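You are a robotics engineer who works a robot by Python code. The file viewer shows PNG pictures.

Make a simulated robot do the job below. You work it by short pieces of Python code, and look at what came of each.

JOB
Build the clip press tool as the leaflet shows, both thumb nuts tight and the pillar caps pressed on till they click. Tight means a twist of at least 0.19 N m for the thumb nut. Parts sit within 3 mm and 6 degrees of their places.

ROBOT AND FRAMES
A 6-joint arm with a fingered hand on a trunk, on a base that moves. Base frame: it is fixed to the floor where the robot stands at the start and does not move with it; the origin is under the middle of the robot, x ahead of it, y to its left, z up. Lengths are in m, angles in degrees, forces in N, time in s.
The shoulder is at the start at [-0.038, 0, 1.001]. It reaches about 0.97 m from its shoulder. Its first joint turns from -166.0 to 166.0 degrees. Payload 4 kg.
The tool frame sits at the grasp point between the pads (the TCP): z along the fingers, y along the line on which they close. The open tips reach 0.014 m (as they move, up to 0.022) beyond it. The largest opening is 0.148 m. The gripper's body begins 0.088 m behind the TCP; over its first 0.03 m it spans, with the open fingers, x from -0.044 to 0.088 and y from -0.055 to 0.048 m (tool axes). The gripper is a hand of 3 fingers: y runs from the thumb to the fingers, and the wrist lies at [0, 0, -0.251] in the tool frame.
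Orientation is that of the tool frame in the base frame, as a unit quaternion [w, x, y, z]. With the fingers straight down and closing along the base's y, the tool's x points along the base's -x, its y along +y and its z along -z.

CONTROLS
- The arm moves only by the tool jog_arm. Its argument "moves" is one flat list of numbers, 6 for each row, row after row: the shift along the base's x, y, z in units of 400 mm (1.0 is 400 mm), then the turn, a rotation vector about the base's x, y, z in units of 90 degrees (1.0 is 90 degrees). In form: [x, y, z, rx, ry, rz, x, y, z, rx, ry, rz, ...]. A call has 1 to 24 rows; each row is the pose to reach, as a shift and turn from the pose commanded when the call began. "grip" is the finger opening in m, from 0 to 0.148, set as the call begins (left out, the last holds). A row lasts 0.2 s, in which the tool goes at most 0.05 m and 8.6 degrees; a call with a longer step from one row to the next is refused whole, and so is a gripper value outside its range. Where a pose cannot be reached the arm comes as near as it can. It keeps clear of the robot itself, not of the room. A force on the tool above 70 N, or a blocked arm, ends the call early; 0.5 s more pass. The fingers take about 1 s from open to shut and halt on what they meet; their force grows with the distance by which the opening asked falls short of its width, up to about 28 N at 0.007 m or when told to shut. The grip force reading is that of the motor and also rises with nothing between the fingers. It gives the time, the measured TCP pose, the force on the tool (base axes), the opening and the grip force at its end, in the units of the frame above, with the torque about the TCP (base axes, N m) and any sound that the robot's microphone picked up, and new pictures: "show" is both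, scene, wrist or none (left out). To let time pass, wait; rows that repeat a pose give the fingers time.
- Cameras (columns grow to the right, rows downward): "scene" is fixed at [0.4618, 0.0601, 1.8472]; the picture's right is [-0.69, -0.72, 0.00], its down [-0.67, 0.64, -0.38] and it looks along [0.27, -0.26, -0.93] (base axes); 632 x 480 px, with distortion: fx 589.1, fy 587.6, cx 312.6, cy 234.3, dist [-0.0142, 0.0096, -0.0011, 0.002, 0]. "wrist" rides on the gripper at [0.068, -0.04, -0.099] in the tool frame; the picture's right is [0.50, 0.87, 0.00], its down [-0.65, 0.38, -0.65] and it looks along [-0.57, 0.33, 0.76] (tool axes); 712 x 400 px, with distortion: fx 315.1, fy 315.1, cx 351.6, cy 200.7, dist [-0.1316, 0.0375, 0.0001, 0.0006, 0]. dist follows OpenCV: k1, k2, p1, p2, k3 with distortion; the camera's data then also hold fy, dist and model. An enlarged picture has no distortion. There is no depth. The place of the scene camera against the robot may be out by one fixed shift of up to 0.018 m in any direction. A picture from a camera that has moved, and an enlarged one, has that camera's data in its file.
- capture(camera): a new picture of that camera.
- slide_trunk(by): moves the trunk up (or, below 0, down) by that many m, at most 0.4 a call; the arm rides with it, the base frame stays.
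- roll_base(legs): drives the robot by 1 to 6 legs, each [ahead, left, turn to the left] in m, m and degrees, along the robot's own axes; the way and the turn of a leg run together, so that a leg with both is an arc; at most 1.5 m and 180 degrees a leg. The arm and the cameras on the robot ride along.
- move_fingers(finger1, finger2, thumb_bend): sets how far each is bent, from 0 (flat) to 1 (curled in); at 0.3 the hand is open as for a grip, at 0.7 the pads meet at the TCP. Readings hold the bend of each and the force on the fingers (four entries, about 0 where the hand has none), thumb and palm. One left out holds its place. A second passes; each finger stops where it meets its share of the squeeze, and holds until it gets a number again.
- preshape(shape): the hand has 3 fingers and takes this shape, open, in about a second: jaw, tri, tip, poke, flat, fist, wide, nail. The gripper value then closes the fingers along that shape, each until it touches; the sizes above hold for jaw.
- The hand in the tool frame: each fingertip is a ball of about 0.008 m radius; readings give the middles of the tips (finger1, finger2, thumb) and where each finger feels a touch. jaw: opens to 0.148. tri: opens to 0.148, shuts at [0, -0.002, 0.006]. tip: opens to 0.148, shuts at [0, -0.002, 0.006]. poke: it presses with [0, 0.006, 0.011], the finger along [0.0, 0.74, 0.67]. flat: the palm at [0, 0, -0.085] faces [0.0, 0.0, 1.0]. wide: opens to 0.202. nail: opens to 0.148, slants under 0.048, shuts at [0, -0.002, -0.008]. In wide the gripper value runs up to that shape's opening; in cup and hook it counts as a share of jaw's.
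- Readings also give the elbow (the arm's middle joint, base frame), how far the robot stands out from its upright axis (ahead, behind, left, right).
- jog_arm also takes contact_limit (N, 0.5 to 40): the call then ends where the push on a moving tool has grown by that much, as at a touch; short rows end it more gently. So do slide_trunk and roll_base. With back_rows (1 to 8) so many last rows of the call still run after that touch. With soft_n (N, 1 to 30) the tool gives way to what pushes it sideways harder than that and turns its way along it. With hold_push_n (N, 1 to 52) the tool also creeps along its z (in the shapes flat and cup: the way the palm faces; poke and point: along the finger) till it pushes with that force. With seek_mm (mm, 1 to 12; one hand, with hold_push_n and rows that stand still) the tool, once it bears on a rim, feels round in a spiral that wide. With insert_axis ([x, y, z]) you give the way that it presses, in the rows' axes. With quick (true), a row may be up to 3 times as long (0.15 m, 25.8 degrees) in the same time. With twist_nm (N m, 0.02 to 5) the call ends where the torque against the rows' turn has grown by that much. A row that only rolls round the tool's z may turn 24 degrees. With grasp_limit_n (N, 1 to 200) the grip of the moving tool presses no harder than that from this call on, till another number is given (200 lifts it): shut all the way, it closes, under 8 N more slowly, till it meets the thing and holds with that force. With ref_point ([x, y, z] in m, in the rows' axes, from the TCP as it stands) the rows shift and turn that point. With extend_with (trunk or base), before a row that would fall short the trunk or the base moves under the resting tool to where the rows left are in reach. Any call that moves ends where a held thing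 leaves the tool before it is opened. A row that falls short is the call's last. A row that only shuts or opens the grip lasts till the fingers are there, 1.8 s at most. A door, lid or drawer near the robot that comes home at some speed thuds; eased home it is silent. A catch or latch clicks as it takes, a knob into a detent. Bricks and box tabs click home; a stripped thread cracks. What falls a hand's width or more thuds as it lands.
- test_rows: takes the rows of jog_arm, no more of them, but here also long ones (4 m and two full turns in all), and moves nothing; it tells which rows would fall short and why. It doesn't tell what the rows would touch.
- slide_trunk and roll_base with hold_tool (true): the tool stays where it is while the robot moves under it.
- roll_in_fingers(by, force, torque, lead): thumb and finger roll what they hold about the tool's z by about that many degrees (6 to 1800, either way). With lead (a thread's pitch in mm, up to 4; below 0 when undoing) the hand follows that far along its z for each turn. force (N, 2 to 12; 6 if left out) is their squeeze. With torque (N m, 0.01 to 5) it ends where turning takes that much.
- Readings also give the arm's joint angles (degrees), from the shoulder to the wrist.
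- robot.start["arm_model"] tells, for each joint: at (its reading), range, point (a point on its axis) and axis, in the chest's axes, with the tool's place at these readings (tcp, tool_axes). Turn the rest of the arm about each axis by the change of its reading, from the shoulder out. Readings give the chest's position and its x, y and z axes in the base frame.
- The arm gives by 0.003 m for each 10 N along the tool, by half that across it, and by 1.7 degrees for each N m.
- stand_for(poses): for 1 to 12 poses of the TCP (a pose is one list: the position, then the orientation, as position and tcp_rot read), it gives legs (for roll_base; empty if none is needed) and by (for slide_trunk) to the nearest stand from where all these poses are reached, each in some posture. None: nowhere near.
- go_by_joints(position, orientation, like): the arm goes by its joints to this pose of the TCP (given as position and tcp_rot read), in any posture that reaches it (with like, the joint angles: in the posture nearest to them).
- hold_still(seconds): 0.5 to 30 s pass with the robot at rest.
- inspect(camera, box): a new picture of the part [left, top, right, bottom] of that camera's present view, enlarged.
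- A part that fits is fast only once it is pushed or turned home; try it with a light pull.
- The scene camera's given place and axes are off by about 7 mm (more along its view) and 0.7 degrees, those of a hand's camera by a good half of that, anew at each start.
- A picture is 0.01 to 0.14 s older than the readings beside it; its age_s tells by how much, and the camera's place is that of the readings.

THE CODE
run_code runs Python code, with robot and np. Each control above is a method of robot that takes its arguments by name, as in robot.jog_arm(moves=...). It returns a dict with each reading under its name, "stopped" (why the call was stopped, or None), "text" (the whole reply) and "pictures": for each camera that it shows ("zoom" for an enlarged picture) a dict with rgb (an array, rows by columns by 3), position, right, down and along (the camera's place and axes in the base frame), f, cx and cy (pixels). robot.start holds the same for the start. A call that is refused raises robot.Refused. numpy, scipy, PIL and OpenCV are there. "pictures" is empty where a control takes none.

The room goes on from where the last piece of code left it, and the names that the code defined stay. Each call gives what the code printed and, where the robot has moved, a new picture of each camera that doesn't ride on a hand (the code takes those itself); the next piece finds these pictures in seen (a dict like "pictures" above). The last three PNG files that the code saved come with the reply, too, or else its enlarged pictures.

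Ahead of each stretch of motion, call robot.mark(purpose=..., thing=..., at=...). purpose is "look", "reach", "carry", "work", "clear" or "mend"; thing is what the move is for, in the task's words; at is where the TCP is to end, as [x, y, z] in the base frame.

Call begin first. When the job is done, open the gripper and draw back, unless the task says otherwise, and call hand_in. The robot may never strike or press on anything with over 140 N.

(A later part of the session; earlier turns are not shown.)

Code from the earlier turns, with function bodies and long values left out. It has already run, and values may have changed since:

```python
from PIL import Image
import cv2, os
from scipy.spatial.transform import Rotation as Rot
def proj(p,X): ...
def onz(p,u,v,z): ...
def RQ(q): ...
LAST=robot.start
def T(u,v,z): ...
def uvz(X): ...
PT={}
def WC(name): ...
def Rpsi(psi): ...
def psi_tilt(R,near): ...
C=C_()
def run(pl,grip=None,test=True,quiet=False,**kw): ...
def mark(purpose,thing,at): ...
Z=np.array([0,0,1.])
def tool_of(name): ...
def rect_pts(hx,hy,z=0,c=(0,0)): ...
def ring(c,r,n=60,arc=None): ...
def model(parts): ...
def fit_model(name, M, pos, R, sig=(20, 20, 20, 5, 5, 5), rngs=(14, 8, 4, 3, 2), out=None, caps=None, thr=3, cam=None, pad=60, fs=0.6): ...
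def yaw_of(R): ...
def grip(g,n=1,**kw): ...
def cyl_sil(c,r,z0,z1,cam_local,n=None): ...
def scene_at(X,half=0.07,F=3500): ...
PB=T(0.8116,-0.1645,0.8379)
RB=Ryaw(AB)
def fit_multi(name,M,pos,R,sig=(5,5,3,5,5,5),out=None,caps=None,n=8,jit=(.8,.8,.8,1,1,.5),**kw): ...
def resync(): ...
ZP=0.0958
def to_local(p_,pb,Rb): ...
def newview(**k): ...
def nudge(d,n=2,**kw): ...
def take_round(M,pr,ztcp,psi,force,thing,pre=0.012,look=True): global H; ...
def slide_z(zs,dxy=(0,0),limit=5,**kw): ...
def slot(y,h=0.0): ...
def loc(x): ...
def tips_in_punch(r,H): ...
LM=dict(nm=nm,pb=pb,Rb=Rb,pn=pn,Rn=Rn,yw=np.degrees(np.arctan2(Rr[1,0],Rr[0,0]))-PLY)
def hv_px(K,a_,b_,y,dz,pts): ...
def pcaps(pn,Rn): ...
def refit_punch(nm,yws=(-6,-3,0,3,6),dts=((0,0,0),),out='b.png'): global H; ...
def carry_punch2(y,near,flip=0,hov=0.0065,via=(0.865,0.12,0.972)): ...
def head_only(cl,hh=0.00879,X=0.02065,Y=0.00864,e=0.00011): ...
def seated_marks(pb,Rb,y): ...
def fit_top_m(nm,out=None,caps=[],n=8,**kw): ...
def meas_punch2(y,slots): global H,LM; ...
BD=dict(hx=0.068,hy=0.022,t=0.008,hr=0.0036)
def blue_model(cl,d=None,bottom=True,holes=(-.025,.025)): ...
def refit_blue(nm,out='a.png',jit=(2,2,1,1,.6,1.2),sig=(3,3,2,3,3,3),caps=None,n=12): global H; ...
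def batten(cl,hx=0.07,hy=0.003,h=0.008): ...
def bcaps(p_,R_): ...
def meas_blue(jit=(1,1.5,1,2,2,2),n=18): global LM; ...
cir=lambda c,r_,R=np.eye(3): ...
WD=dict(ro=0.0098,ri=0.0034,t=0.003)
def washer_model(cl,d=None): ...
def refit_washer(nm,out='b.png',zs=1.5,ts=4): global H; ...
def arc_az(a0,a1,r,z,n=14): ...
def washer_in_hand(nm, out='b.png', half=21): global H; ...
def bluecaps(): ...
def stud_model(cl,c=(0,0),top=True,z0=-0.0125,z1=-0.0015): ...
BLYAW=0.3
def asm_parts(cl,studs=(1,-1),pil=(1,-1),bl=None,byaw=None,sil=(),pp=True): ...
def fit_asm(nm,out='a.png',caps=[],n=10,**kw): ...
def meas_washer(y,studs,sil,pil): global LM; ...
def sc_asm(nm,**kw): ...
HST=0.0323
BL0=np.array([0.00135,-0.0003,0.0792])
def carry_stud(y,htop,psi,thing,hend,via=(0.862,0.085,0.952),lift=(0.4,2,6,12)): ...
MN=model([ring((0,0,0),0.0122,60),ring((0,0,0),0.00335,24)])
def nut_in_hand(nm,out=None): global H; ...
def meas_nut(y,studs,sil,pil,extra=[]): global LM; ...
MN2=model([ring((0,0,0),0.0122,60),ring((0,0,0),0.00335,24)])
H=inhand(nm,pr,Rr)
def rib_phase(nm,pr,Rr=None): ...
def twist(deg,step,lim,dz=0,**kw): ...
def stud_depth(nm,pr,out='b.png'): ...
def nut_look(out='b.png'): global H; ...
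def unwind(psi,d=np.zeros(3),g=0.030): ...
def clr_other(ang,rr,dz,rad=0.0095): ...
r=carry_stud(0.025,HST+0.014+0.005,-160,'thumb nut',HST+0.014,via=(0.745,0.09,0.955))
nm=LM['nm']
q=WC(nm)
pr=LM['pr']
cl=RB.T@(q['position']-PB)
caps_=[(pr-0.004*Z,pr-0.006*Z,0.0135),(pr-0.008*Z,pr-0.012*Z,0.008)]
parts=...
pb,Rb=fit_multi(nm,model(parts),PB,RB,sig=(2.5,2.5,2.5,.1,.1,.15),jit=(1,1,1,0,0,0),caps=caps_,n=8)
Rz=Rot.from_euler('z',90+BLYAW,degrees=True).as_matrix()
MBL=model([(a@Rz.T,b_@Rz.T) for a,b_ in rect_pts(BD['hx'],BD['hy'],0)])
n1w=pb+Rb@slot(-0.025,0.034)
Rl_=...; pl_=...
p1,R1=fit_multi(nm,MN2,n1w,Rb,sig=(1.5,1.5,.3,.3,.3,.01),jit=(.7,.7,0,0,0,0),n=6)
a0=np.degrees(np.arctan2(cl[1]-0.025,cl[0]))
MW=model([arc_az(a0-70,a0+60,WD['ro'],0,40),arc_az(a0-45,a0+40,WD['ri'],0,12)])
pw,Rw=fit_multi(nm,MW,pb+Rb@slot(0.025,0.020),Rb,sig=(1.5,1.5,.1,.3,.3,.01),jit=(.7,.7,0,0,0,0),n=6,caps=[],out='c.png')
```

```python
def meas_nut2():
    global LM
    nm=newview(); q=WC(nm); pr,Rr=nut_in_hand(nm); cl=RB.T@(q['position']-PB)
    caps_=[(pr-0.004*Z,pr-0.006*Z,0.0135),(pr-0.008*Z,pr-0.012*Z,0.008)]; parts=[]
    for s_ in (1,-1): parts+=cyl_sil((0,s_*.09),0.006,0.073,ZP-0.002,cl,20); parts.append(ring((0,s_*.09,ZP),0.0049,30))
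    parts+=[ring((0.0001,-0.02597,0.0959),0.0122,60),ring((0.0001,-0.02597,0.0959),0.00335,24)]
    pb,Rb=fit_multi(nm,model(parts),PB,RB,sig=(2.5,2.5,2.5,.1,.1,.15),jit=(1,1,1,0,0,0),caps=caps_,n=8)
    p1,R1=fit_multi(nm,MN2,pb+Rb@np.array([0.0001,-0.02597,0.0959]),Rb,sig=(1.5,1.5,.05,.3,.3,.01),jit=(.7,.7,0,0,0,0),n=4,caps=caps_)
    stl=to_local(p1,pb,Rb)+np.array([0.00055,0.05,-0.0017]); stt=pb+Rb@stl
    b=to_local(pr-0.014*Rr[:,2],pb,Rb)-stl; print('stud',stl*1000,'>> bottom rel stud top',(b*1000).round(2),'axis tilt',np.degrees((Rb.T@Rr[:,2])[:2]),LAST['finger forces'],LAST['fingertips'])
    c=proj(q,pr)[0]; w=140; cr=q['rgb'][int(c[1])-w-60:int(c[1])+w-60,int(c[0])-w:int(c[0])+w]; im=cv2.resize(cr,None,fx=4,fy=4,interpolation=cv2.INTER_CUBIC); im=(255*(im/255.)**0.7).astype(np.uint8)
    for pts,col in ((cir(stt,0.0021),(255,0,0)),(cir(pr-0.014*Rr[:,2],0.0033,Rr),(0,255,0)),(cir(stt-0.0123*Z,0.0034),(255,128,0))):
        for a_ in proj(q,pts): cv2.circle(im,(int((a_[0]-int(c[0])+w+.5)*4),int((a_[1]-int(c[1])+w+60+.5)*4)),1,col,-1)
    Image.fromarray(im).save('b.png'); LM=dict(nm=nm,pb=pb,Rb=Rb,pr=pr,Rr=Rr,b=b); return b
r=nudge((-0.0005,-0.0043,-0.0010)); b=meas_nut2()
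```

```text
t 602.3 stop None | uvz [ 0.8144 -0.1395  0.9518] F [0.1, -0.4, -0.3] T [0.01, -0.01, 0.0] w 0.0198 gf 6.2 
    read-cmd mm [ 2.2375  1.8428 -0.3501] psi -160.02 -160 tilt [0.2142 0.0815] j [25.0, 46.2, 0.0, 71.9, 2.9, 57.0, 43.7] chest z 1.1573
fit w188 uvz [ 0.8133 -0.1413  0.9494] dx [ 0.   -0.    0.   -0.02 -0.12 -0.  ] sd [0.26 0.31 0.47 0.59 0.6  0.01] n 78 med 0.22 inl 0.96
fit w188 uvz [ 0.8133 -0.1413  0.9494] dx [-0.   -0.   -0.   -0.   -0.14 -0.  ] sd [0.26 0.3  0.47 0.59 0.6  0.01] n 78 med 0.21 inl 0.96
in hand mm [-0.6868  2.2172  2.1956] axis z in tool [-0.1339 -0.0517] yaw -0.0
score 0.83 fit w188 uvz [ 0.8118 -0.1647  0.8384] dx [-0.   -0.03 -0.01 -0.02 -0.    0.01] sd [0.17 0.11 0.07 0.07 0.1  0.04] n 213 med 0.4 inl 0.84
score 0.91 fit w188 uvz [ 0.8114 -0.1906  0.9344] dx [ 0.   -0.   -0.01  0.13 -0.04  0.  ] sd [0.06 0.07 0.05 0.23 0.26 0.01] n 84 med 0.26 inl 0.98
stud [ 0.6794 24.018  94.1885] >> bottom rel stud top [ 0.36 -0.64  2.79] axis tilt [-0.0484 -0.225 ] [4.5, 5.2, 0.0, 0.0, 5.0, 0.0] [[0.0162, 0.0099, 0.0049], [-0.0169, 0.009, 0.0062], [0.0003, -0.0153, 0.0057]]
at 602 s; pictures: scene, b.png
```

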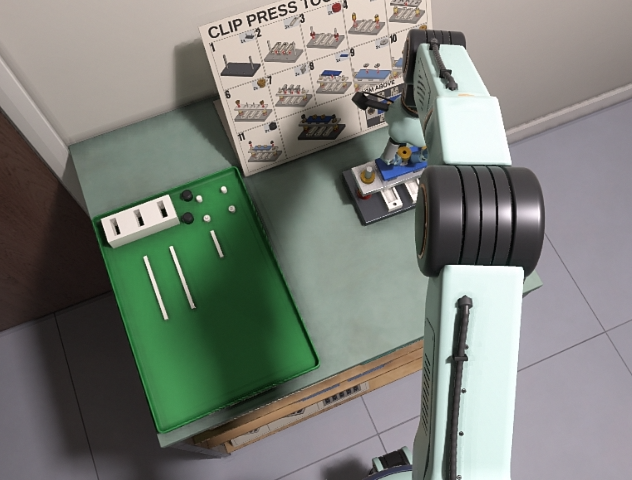

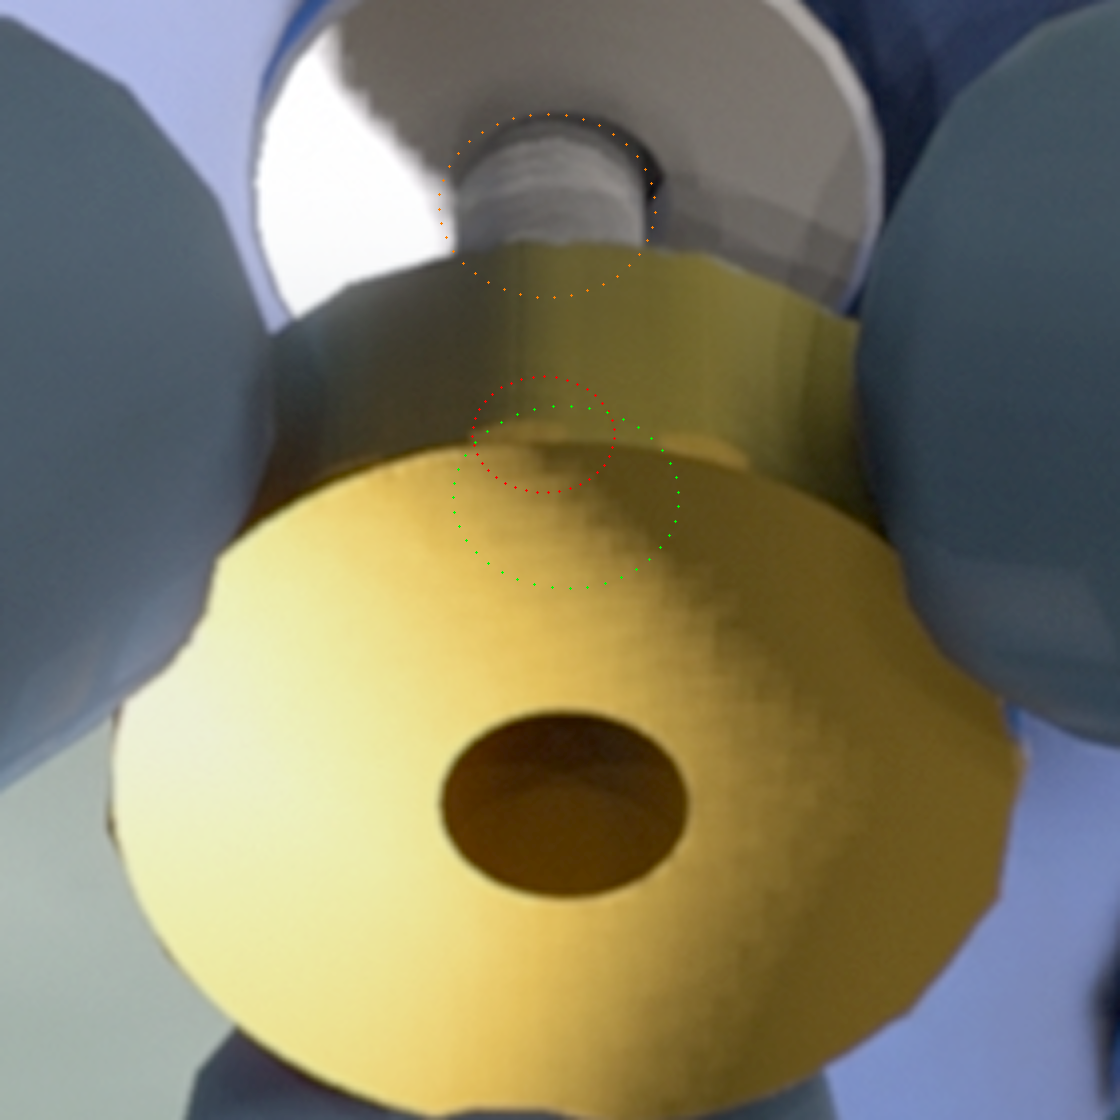

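```python
r=slide_z([1.2,2.4,3.4,4.4,5.6,7,8.5,10,11.2,12.2],dxy=(-0.0002,0.0004),limit=3)
b=meas_nut2()
```

```text
t 604.5 stop None | uvz [ 0.813  -0.1387  0.9397] F [-0.6, 1.7, -0.3] T [0.03, -0.01, -0.02] w 0.0213 gf 6.8 
    read-cmd mm [ 1.0561  2.1838 -0.2501] psi -160.02 -160 tilt [0.1071 0.0408] j [25.0, 47.1, 0.0, 72.3, 2.9, 55.7, 43.6] chest z 1.1573
went mm 12.2 [4.3, 5.7, 0.1, 0.0, 5.7, 0.0] [[0.0162, 0.0099, 0.0049], [-0.0169, 0.009, 0.0062], [0.0005, -0.0183, 0.0066]]
fit w189 uvz [ 0.8135 -0.1417  0.9369] dx [ 0.11  0.39  0.59 -0.54  0.25  0.  ] sd [0.3  0.34 0.53 0.64 0.67 0.01] n 78 med 0.2 inl 1.0
fit w189 uvz [ 0.8136 -0.1417  0.9369] dx [ 0.02  0.02  0.04 -0.52  0.21  0.  ] sd [0.3  0.34 0.53 0.63 0.68 0.01] n 78 med 0.2 inl 1.0
in hand mm [-0.4245  1.8727  1.571 ] axis z in tool [ 0.3784 -0.4195] yaw 0.0
score 0.85 fit w189 uvz [ 0.8127 -0.1653  0.8377] dx [-0.01 -0.01 -0.01 -0.01  0.    0.02] sd [0.17 0.11 0.07 0.07 0.1  0.05] n 189 med 0.43 inl 0.86
score 0.93 fit w189 uvz [ 0.8124 -0.1912  0.9335] dx [ 0.   -0.   -0.    0.12 -0.03  0.  ] sd [0.06 0.08 0.05 0.22 0.26 0.01] n 84 med 0.29 inl 0.96
stud [ 0.6738 23.9962 94.1903] >> bottom rel stud top [-0.38 -0.56 -8.92] axis tilt [0.2452 0.3764] [4.3, 5.7, 0.1, 0.0, 5.7, 0.0] [[0.0162, 0.0099, 0.0049], [-0.0169, 0.009, 0.0062], [0.0005, -0.0183, 0.0066]]
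at 605 s; pictures: scene, b.png
```

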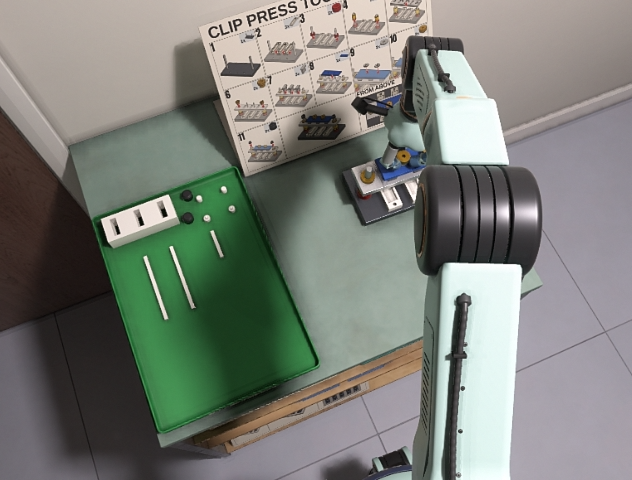

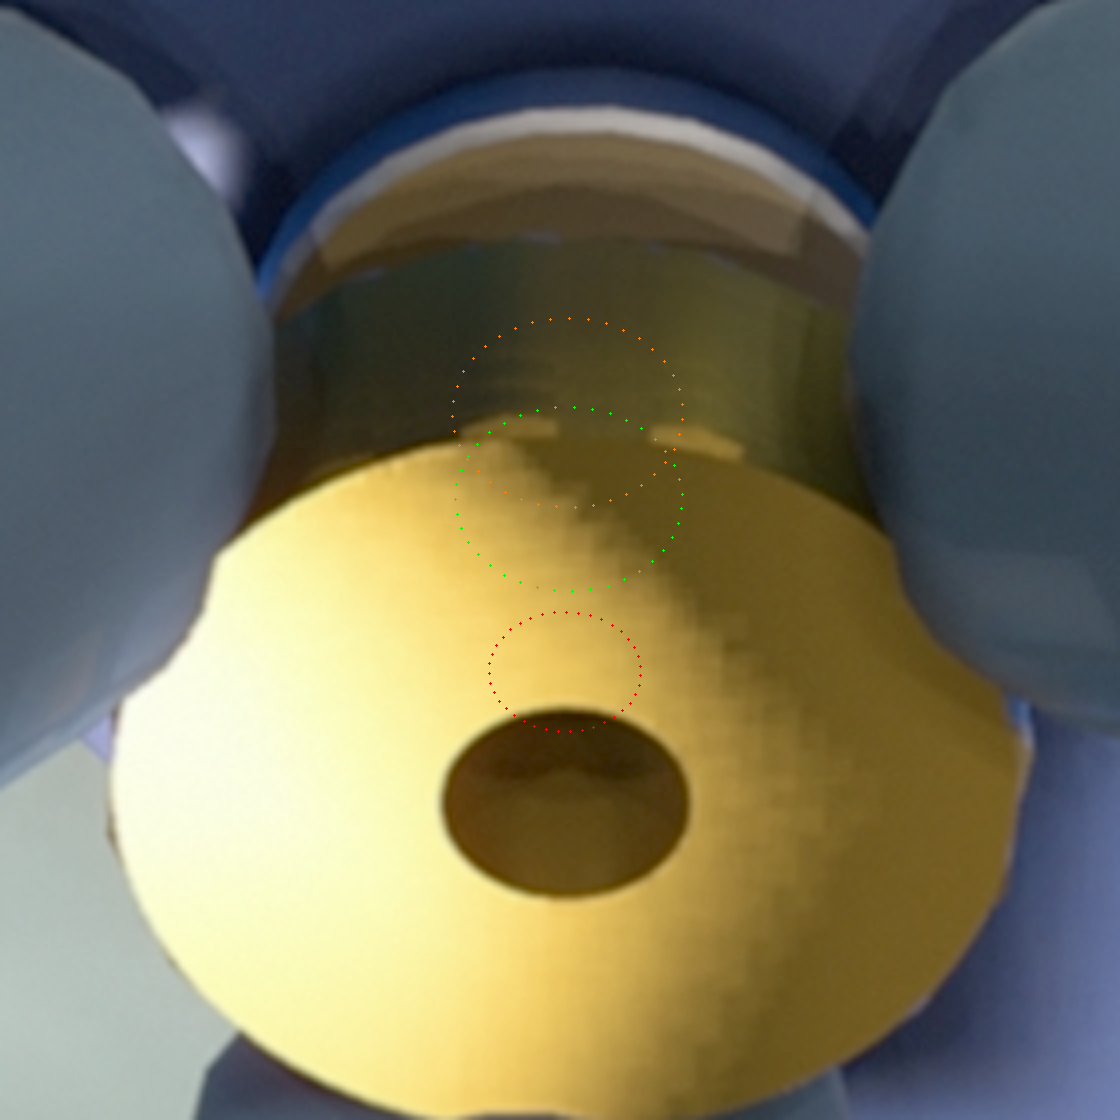

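```python
TURN=[0.0]
def stroke(psi,step=20,lim=0.14,ecc=np.zeros(3),**kw):
    deg=psi-C.psi; n=int(np.ceil(abs(deg)/step)); fr=np.arange(1,n+1)/n; ctr=C.p+Rpsi(C.psi).apply(ecc); ps0=C.psi
    pl=[(ctr-Rpsi(ps0+deg*f).apply(ecc)+deg*f/360*0.001*Z,ps0+deg*f,np.zeros(3)+C.tilt) for f in fr]
    r=run(pl,twist_nm=lim,quiet=True,**kw); ps=psi_tilt(RQ(r['tcp_rot']),psi if not r['stopped'] else ps0+deg*0.5)[0]; TURN[0]+=ps0-ps
    if r['stopped']: C.psi=ps
    print('   psi',round(ps,1),'total',round(TURN[0]),'Tz',r['ft_torque'][2],'ff',r['finger forces'],'touch',len(r.get('touch') or [])); return r
def unwind(psi,d=np.zeros(3),g=0.029,hump=0.0,step=22):
    n=int(np.ceil(abs(psi-C.psi)/step)); fr=np.r_[0,np.arange(1,n+1)/n]
    return run([(C.p+d*f+hump*min(1,3*f,3*(1-f))*Z,C.psi+(psi-C.psi)*f,C.tilt) for f in fr],grip=g,quiet=True)
mark('work','thumb nut',C.p-0.004*Z)
ecc=np.r_[H[0][:2],0]
r=stroke(-278,step=15,ecc=ecc)
d=Rpsi(C.psi).apply(ecc)*0.8+0.0007*Z
r=unwind(-45,d,hump=0.002)
H=(np.array([0,0,0.002]),H[1]); nm,pr=nut_look()
```

```text
t 606.5 stop None | uvz [ 0.8165 -0.1416  0.9381] F [0.7, 2.4, 0.6] T [0.02, 0.03, 0.0] w 0.02 gf 7.9 
   psi -277.8 total 118 Tz 0.0 ff [6.2, 7.7, 0.1, 0.0, 7.0, 0.1] touch 3
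t 610.1 stop None | uvz [ 0.8145 -0.1422  0.9391] F [0.3, 0.3, 0.6] T [0.0, 0.03, 0.01] w 0.0284 gf 0.0 
score 0.94 [ 0.814  -0.1403  0.9368]
in hand mm [-0.0482  0.3631  1.6559] axis z in tool [-0.0623  0.0451] yaw -0.0
stud top under nut top mm -1.64
ribs (9.4, np.float64(4.6))
at 610 s; pictures: scene, b.png
```

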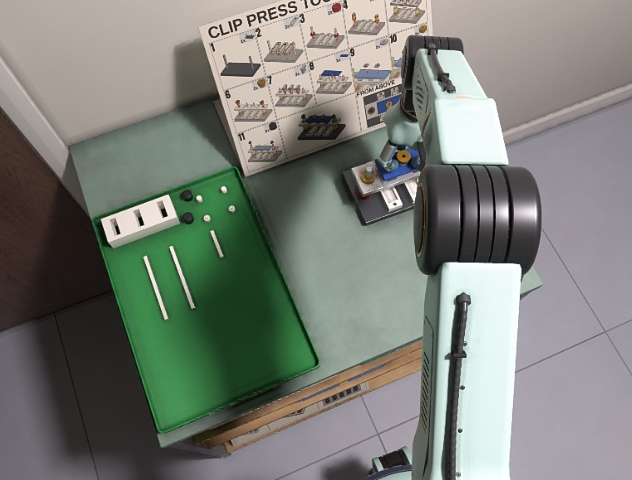

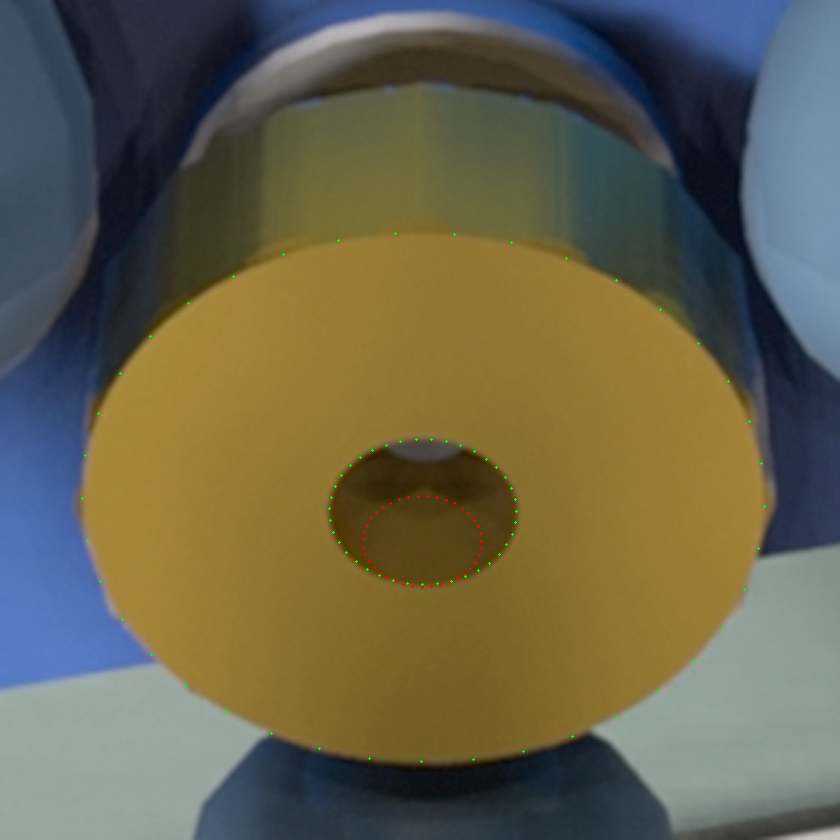

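```python
for k in range(3):
    r=run([(C.p+(0.0007*Z if k==0 else 0),C.psi,C.tilt)],grip=0.0,grasp_limit_n=9,quiet=True,test=False)
    r=stroke(-278)
    if r['stopped']: break
    if k<2: r=unwind(-45,hump=0.003)
    else: r=unwind(-137,hump=0.003)
nm,pr=nut_look()
```

```text
t 611.0 stop None | uvz [ 0.8142 -0.1426  0.939 ] F [-0.9, -0.9, 0.5] T [-0.01, 0.0, 0.03] w 0.02 gf 8.9 
t 613.9 stop None | uvz [ 0.8148 -0.1421  0.9387] F [0.0, 1.9, -1.2] T [0.02, 0.02, 0.05] w 0.0202 gf 9.6 
   psi -278.0 total 351 Tz 0.05 ff [7.3, 8.7, 0.0, 0.0, 8.1, 0.0] touch 3
t 617.4 stop None | uvz [ 0.8159 -0.1416  0.9396] F [0.1, -0.5, -0.9] T [0.04, 0.02, 0.02] w 0.0284 gf 0.0 
t 618.4 stop None | uvz [ 0.8156 -0.1418  0.9392] F [-0.9, -1.2, -0.2] T [0.01, 0.01, 0.03] w 0.0211 gf 6.5 
t 621.3 stop None | uvz [ 0.8151 -0.1395  0.9385] F [0.6, 1.1, -0.5] T [0.02, -0.01, 0.02] w 0.0201 gf 9.3 
   psi -278.3 total 584 Tz 0.02 ff [7.5, 7.7, 0.0, 0.1, 8.3, 0.0] touch 3
t 624.8 stop None | uvz [ 0.8161 -0.1411  0.9383] F [-0.2, 0.3, -0.1] T [-0.01, -0.01, -0.01] w 0.0275 gf 0.0 
t 625.8 stop None | uvz [ 0.8144 -0.1411  0.9376] F [-1.5, -0.3, -0.7] T [-0.04, 0.01, 0.01] w 0.0202 gf 6.0 
t 628.6 stop None | uvz [ 0.815  -0.141   0.9376] F [-0.7, 0.4, 0.3] T [0.01, 0.0, -0.01] w 0.0193 gf 9.1 
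   psi -277.8 total 817 Tz -0.01 ff [8.3, 8.3, 0.0, 0.0, 8.2, 0.1] touch 3
t 631.3 stop None | uvz [ 0.8167 -0.1415  0.9389] F [-0.7, 0.1, 0.7] T [0.01, -0.01, -0.02] w 0.0278 gf 0.0 
score 0.94 [ 0.815  -0.1424  0.9363]
in hand mm [-0.5166 -1.2081  2.7552] axis z in tool [ 0.0219 -0.0837] yaw -0.0
stud top under nut top mm 3.69
ribs (13.1, np.float64(12.9))
at 631 s; pictures: scene, b.png
```

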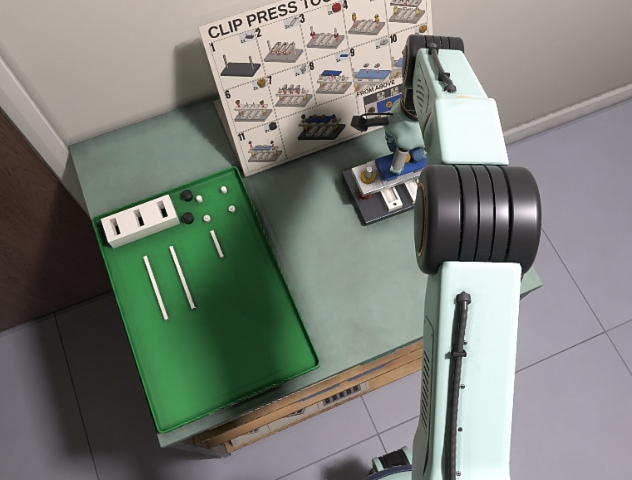

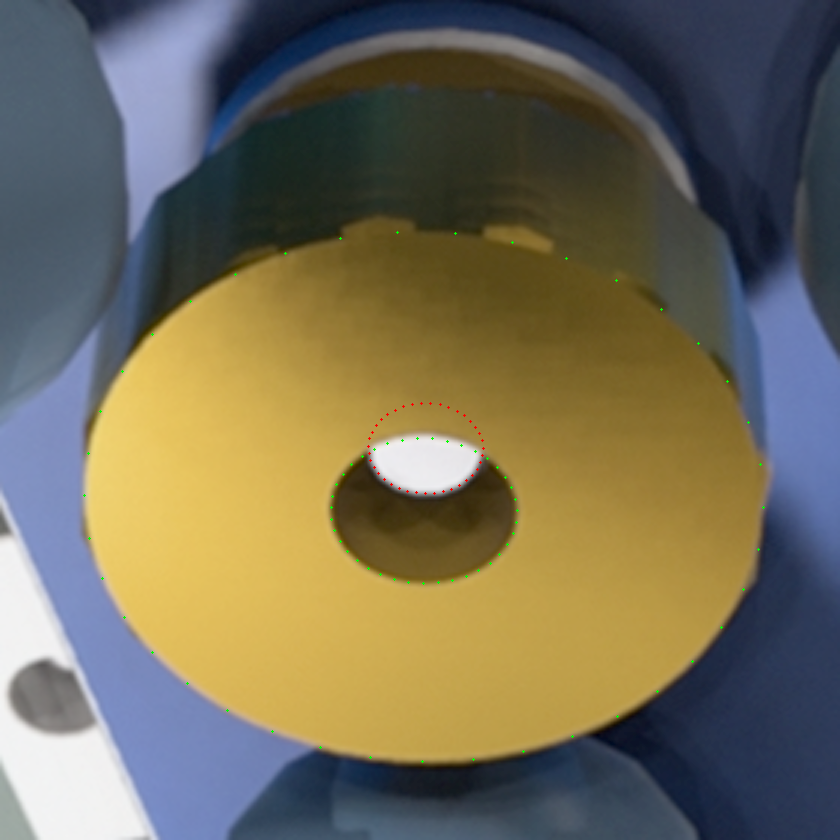

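```python
P,R=tool_of(nm); d0=R@np.r_[H[0][:2],0]*0.7-0.0003*Z
for k in range(7):
    r=run([(C.p+(d0 if k==0 else 0),C.psi,C.tilt)],grip=0.0,grasp_limit_n=9,quiet=True,test=False)
    r=stroke(-224,step=17.5)
    if r['stopped']: break
    r=unwind(-137 if k<6 else -140,g=0.028)
nm,pr=nut_look()
```

```text
t 632.5 stop None | uvz [ 0.8131 -0.1412  0.9377] F [-0.3, 1.0, 0.0] T [-0.02, -0.01, 0.03] w 0.019 gf 9.0 
t 633.9 stop None | uvz [ 0.8137 -0.1407  0.9372] F [0.6, 0.1, 0.0] T [-0.02, 0.0, -0.01] w 0.0195 gf 9.0 
   psi -223.8 total 904 Tz -0.01 ff [8.1, 8.6, 0.0, 0.0, 9.2, 0.0] touch 3
t 636.2 stop None | uvz [ 0.8147 -0.1404  0.9378] F [-0.3, -0.1, -0.3] T [-0.01, -0.01, 0.01] w 0.0267 gf 0.1 
t 637.4 stop None | uvz [ 0.8146 -0.1406  0.9375] F [0.4, -1.1, 0.3] T [0.02, 0.02, 0.03] w 0.0198 gf 6.1 
t 638.9 stop None | uvz [ 0.8137 -0.1397  0.9372] F [0.7, -1.0, 0.0] T [0.01, -0.04, 0.01] w 0.0195 gf 7.1 
   psi -224.0 total 991 Tz 0.01 ff [7.6, 7.8, 0.0, 0.0, 8.1, 0.0] touch 3
t 640.9 stop None | uvz [ 0.8144 -0.1392  0.9378] F [-0.5, -0.2, 0.6] T [-0.05, 0.01, 0.01] w 0.0272 gf 0.1 
t 641.8 stop None | uvz [ 0.8141 -0.1393  0.9376] F [-0.6, -0.5, 0.5] T [0.01, 0.02, -0.02] w 0.0193 gf 6.1 
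t 643.3 stop None | uvz [ 0.8152 -0.1401  0.9365] F [0.0, -0.3, 1.3] T [0.01, -0.02, 0.04] w 0.0193 gf 6.1 
   psi -224.1 total 1078 Tz 0.04 ff [7.2, 8.5, 0.0, 0.1, 8.0, 0.0] touch 3
t 645.4 stop None | uvz [ 0.8135 -0.1412  0.9359] F [0.1, -0.5, -0.4] T [0.0, -0.01, 0.0] w 0.0289 gf 0.1 
t 646.3 stop None | uvz [ 0.8135 -0.1411  0.9354] F [0.4, 1.1, 0.5] T [0.03, -0.01, 0.01] w 0.0227 gf 8.8 
t 647.8 stop None | uvz [ 0.8143 -0.1398  0.9367] F [-0.3, 1.3, 1.0] T [0.02, 0.02, 0.03] w 0.0221 gf 9.3 
   psi -224.1 total 1165 Tz 0.03 ff [7.2, 7.6, 0.0, 0.0, 7.2, 0.1] touch 3
t 649.6 stop None | uvz [ 0.8144 -0.1398  0.9369] F [0.2, 0.5, -1.1] T [-0.01, -0.04, -0.01] w 0.0286 gf 0.0 
t 650.9 stop None | uvz [ 0.8147 -0.1399  0.9365] F [0.9, -0.3, -0.2] T [0.03, 0.0, 0.01] w 0.0225 gf 6.4 
t 653.1 stop None | uvz [ 0.8139 -0.1402  0.9369] F [1.1, -1.5, 0.2] T [0.02, -0.03, 0.0] w 0.0218 gf 6.3 
   psi -223.8 total 1252 Tz 0.0 ff [5.6, 4.1, 0.0, 0.1, 5.0, 0.1] touch 3
t 655.6 stop None | uvz [ 0.8144 -0.1398  0.9368] F [0.0, 0.4, 0.9] T [-0.01, 0.0, -0.03] w 0.0284 gf 0.0 
t 656.5 stop None | uvz [ 0.8145 -0.1397  0.9364] F [-0.2, -0.1, 0.1] T [-0.01, -0.01, 0.02] w 0.022 gf 9.1 
t 658.6 stop None | uvz [ 0.8141 -0.14    0.9365] F [0.1, -0.6, -0.2] T [0.03, -0.03, -0.02] w 0.0217 gf 9.1 
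   psi -223.8 total 1338 Tz -0.02 ff [7.8, 7.1, 0.0, 0.1, 7.9, 0.1] touch 3
t 660.4 stop None | uvz [ 0.8145 -0.1387  0.9365] F [0.1, -1.4, -0.3] T [0.01, 0.03, -0.02] w 0.0253 gf 0.0 
t 661.3 stop None | uvz [ 0.8144 -0.1386  0.9363] F [0.0, -0.3, -1.1] T [0.0, 0.01, 0.01] w 0.0207 gf 6.3 
t 662.7 stop None | uvz [ 0.8149 -0.1411  0.9349] F [0.3, -1.3, -1.2] T [-0.03, -0.01, 0.03] w 0.0226 gf 8.8 
   psi -223.8 total 1425 Tz 0.03 ff [8.3, 7.5, 0.1, 0.0, 7.2, 0.0] touch 3
t 664.8 stop None | uvz [ 0.8141 -0.1407  0.9366] F [0.4, 0.5, -0.4] T [-0.04, -0.01, -0.02] w 0.0291 gf 0.0 
score 0.91 [ 0.8132 -0.1414  0.9347]
in hand mm [-0.155   0.521   3.3219] axis z in tool [ 0.0165 -0.0457] yaw -0.0
stud top under nut top mm 1.95
ribs (0.1, np.float64(14.4))
at 665 s; pictures: scene, b.png
```

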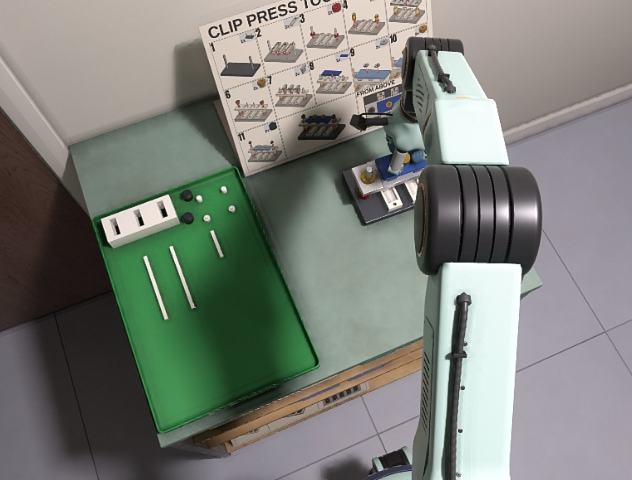

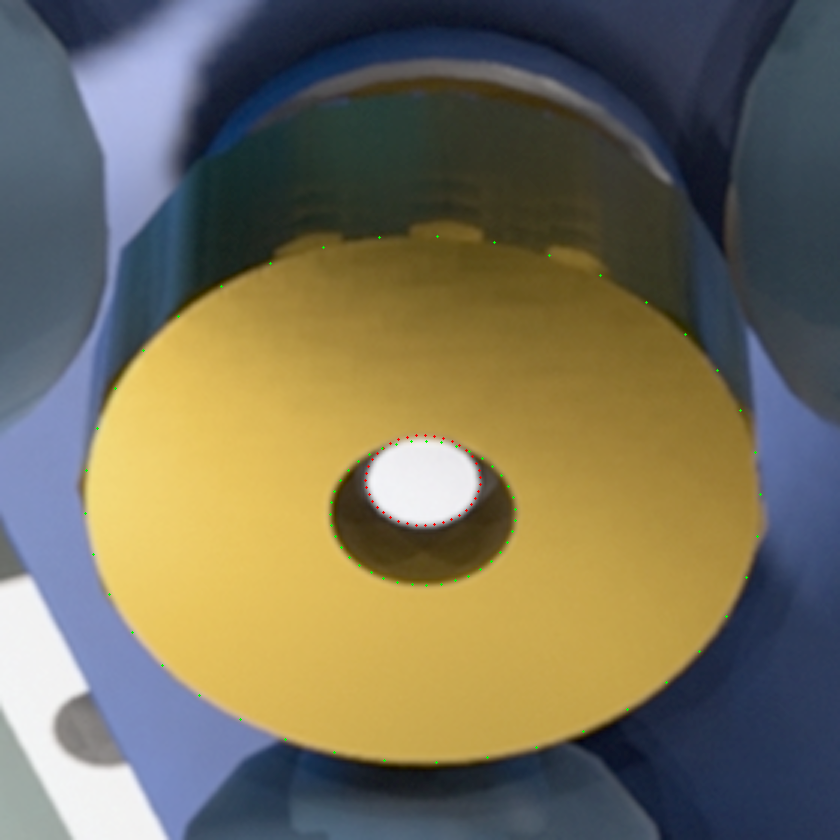

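```python
r=run([(C.p-0.0014*Z,C.psi,C.tilt)]*2,grip=0.0,grasp_limit_n=200,quiet=True,test=False); print(r['finger forces'],r['fingertips'])
r=twist(-84,3.5,0.25,dz=-0.0002)
```

```text
t 665.6 stop None | uvz [ 0.814  -0.1394  0.9351] F [0.4, -0.2, -0.3] T [0.04, 0.0, 0.01] w 0.0235 gf 28.1 
[17.5, 16.7, 0.0, 0.0, 16.9, 0.1] [[0.0149, 0.0082, 0.0046], [-0.0145, 0.0088, 0.005], [0.0, -0.0182, 0.0058]]
t 671.5 stop None | uvz [ 0.815  -0.141   0.9357] F [0.5, 0.3, 2.4] T [0.01, 0.02, 0.09] w 0.0235 gf 28.1 
   turned -83.8 Tz 0.09 ff [24.5, 24.2, 0.0, 0.0, 24.4, 0.0] [[0.015, 0.0086, 0.0057], [-0.0136, 0.0093, 0.0049], [-0.0001, -0.0168, 0.0044]] {}
at 672 s; pictures: scene
```

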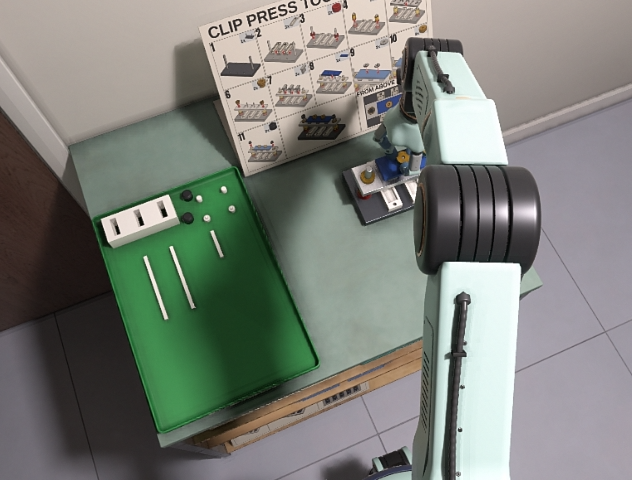

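```python
pl=[(C.p,C.psi,C.tilt)]*2+[(C.p,C.psi+64*f,C.tilt) for f in (1/3,2/3,1)]
r=run(pl,grip=0.029,quiet=True)
r=grip(0.0,n=3,grasp_limit_n=200)
r=twist(-60,2.5,0.26,dz=-0.0001)
nm,pr=nut_look()
```

```text
t 673.4 stop None | uvz [ 0.814  -0.1402  0.9346] F [-0.1, 0.1, -0.4] T [0.02, 0.02, -0.03] w 0.0277 gf 0.1 
t 674.5 stop None | uvz [ 0.8143 -0.14    0.9343] F [0.4, -0.4, -0.1] T [0.05, -0.02, -0.03] w 0.0262 gf 23.4 
    tips [[0.014, 0.008, 0.004], [-0.0146, 0.0077, 0.0038], [-0.0004, -0.0172, 0.0039]] ff [17.0, 17.6, 0.0, 0.1, 17.0] touch [[0.0096, 0.0051, 0.0041], [-0.0097, 0.006, 0.0035], [0.0003, -0.0129, 0.0038]]
t 681.1 stop stopped in row 19: the torque grew by the amount asked; the commanded pose is now the measured one | uvz [ 0.8135 -0.1409  0.9348] F [-0.6, -0.3, 1.0] T [0.0, 0.02, 0.24] w 0.0265 gf 28.1 
    stopped in row 19: the torque grew by the amount asked; the commanded pose is now the measured one
   turned -44.8 Tz 0.24 ff [23.4, 26.0, 0.0, 0.1, 25.5, 0.0] [[0.0148, 0.0072, 0.0042], [-0.0149, 0.0079, 0.004], [-0.0004, -0.0172, 0.0039]] {}
score 0.88 [ 0.8141 -0.1395  0.9332]
in hand mm [-0.249  -0.3819  0.4221] axis z in tool [ 0.04   -0.0528] yaw -0.0
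stud top under nut top mm 1.7
ribs (5.6, np.float64(14.5))
at 681 s; pictures: scene, b.png
```

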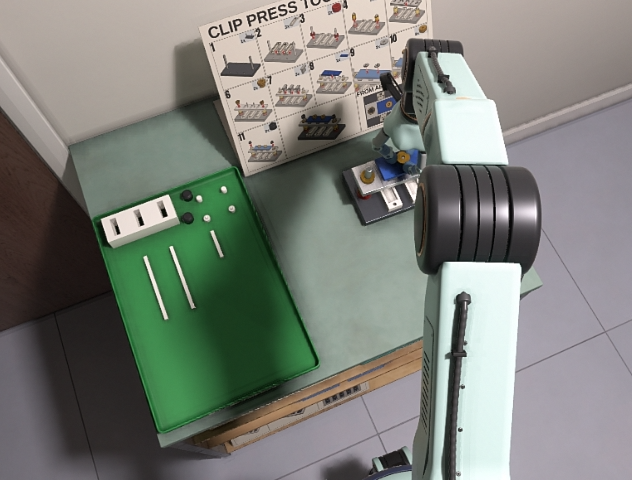

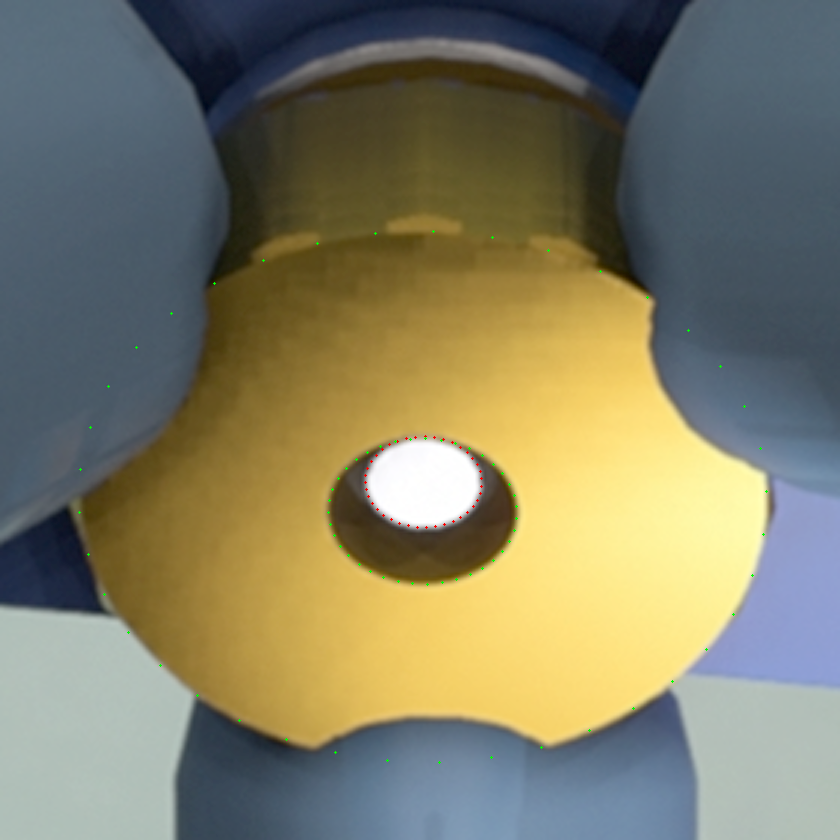

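```python
resync(); r=twist(-6,2.0,0.07)
nm,pr=nut_look('c.png')
qc=scene_at(T(0.918,0.24,0.84),0.07); im=qc['rgb'].copy()
Image.fromarray(cv2.resize((255*(im/255.)**0.6).astype(np.uint8),None,fx=2,fy=2,interpolation=cv2.INTER_CUBIC)).save('a.png')
z=robot.inspect(camera='scene',box=[232,105,302,170])['pictures']['zoom']; Image.fromarray(z['rgb']).save('b.png')
```

```text
t 682.0 stop None | uvz [ 0.8133 -0.1408  0.9347] F [-0.1, -0.4, 0.7] T [0.0, -0.02, 0.28] w 0.0265 gf 27.8 
   turned -5.9 Tz 0.28 ff [24.1, 26.1, 0.0, 0.0, 25.7, 0.1] [[0.0146, 0.0073, 0.0046], [-0.0149, 0.0079, 0.004], [-0.0004, -0.0172, 0.0039]] {}
score 0.93 [ 0.813  -0.1414  0.9343]
in hand mm [-0.1221 -0.4125  0.2697] axis z in tool [0.0069 0.0317] yaw 0.0
stud top under nut top mm 1.69
ribs (0.8, np.float64(14.1))
at 682 s; pictures: scene, c.png, a.png, b.png
```

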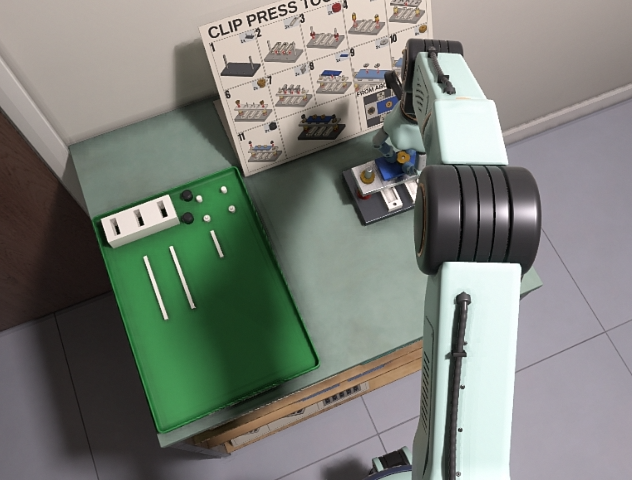

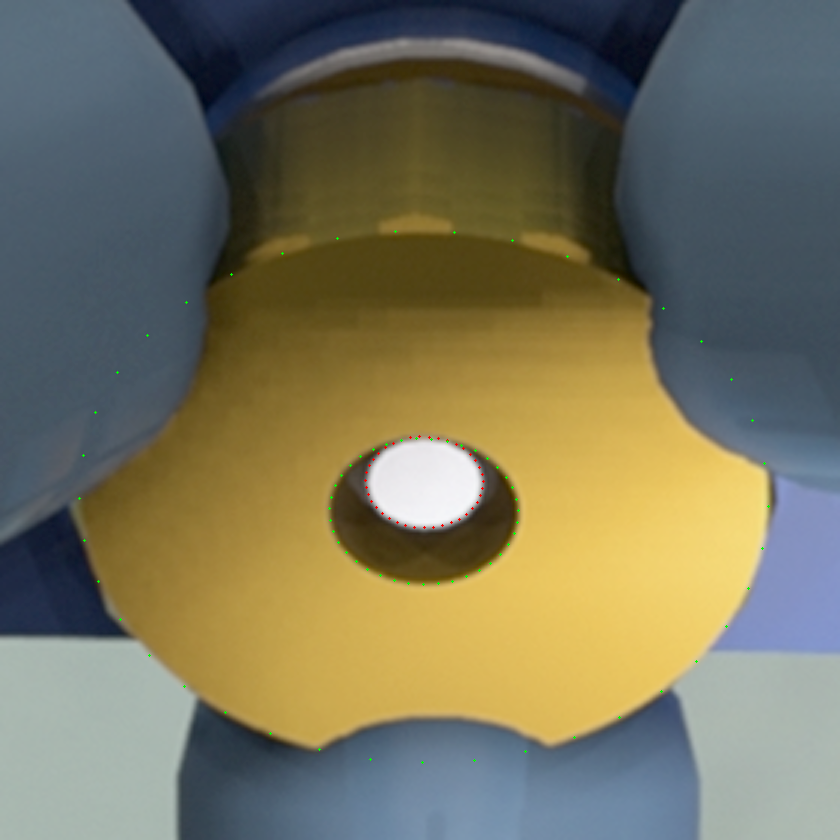

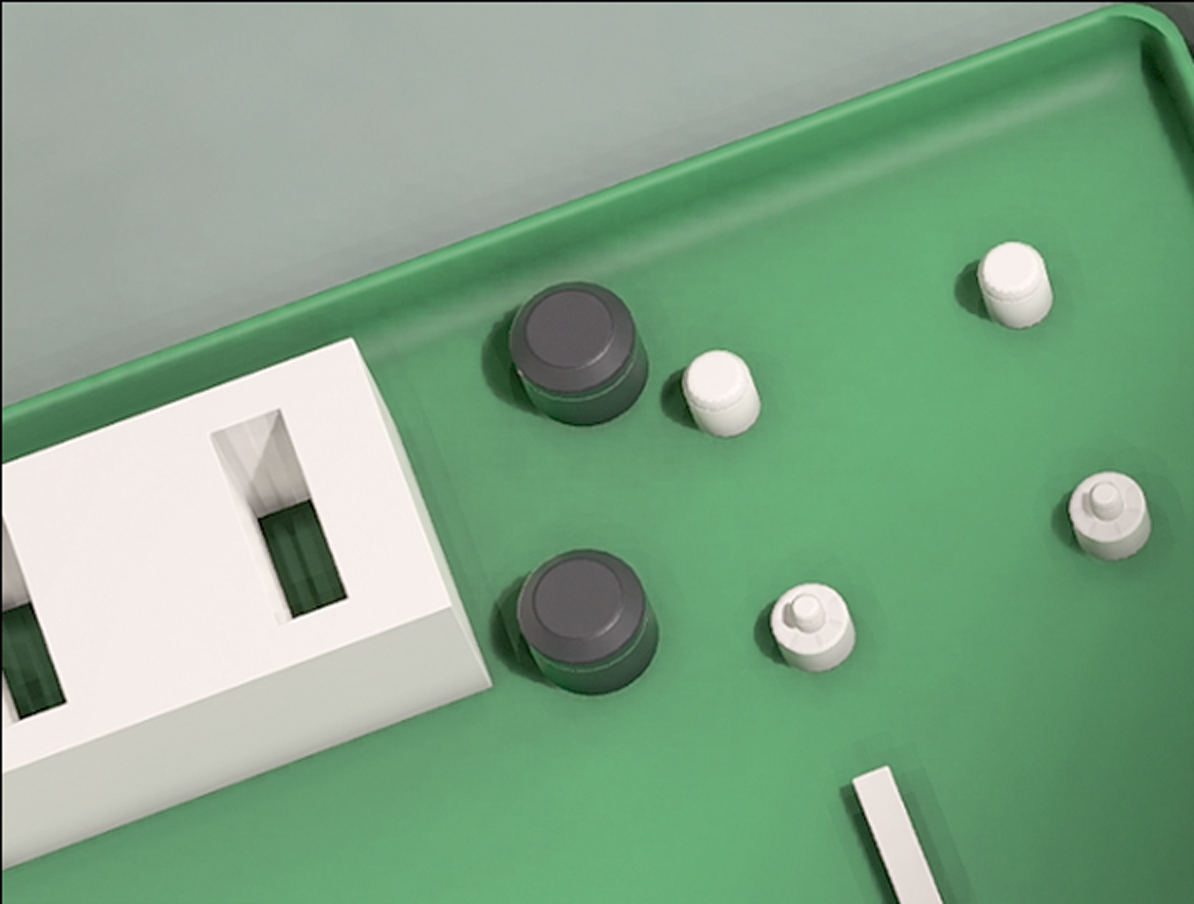

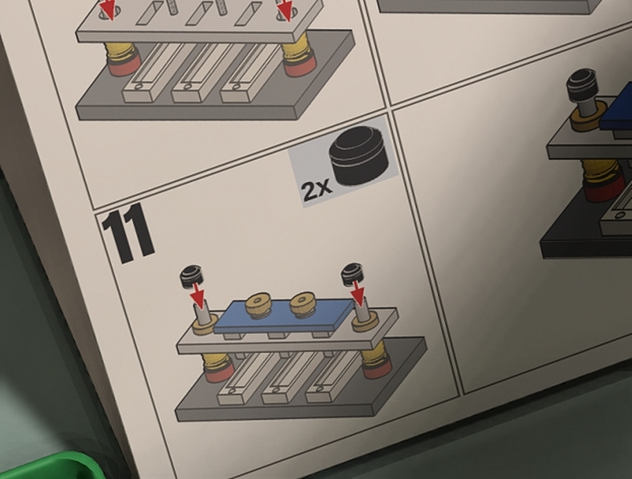

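```python
def sp(x,y,z): return uvz(onz(qc,x/2-0.25,y/2-0.25,z))
def sh(x0,y0,z0,x1,y1):
    X=onz(qc,x0/2-.25,y0/2-.25,z0); zs=np.arange(0,0.05,0.0001); e=np.linalg.norm(proj(qc,X+zs[:,None]*Z)-np.array([x1/2-.25,y1/2-.25]),axis=1); return uvz(X),round(z0+zs[e.argmin()],4),e.min().round(1)
print('block near-right corner',sh(492,686,0.8242,451,605)); print('block far-right top',sp(353,339,0.856),'near top',sp(0,771,0.856))
print('cap1 top',sp(569,330,0.8417),'cap2 top',sp(578,599,0.8417))
print('cap2 bottom',sh(594,632,0.8242,578,599),'cap1',sh(588,365,0.8242,569,330))
print('peg',sh(728,403,0.8242,716,379),'wpeg',sh(817,633,0.8242,806,607))
for x,y in ((400,268),(600,193),(800,120)): print('rim crest',sp(x,y,0.8375))
for x,y in ((420,340),(640,260),(800,200)): print('floor edge',sp(x,y,0.825))
MC=model([ring((0,0,0),0.0071,40),ring((0,0,-0.003),0.0100,50)])
for k in ('cap1n','cap2n'):
    p_,R_=fit_model('S',MC,PT[k],np.eye(3),sig=(2,2,.02,.02,.02,.01),cam=qc,out='a.png' if k=='cap1n' else 'b.png',rngs=(4,3,2))
```

```text
block near-right corner (array([0.8951, 0.2697, 0.8242]), np.float64(0.8559), np.float64(0.2))
block far-right top [0.9445 0.2702 0.856 ] near top [0.8946 0.3418 0.856 ]
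cap1 top [0.941  0.2387 0.8417] cap2 top [0.8957 0.2519 0.8417]
cap2 bottom (array([0.8979, 0.2519, 0.8242]), np.float64(0.8372), np.float64(0.4)) cap1 (array([0.9432, 0.2382, 0.8242]), np.float64(0.8375), np.float64(1.9))
peg (array([0.9282, 0.2194, 0.8242]), np.float64(0.8334), np.float64(1.3)) wpeg (array([0.8843, 0.2192, 0.8242]), np.float64(0.8345), np.float64(0.5))
rim crest [0.964  0.2604 0.8375]
rim crest [0.9648 0.2266 0.8375]
rim crest [0.9652 0.1926 0.8375]
floor edge [0.9574 0.2619 0.825 ]
floor edge [0.9577 0.2245 0.825 ]
floor edge [0.9582 0.197  0.825 ]
fit S uvz [0.9418 0.2387 0.8417] dx [ 1.07 -0.12  0.    0.    0.   -0.  ] sd [0.16 0.16 0.02 0.02 0.02 0.01] n 90 med 1.1 inl 0.49
fit S uvz [0.8964 0.252  0.8417] dx [ 0.47  0.24 -0.    0.    0.    0.  ] sd [0.16 0.15 0.02 0.02 0.02 0.01] n 90 med 0.79 inl 0.56
at 682 s; pictures: a.png, b.png
```

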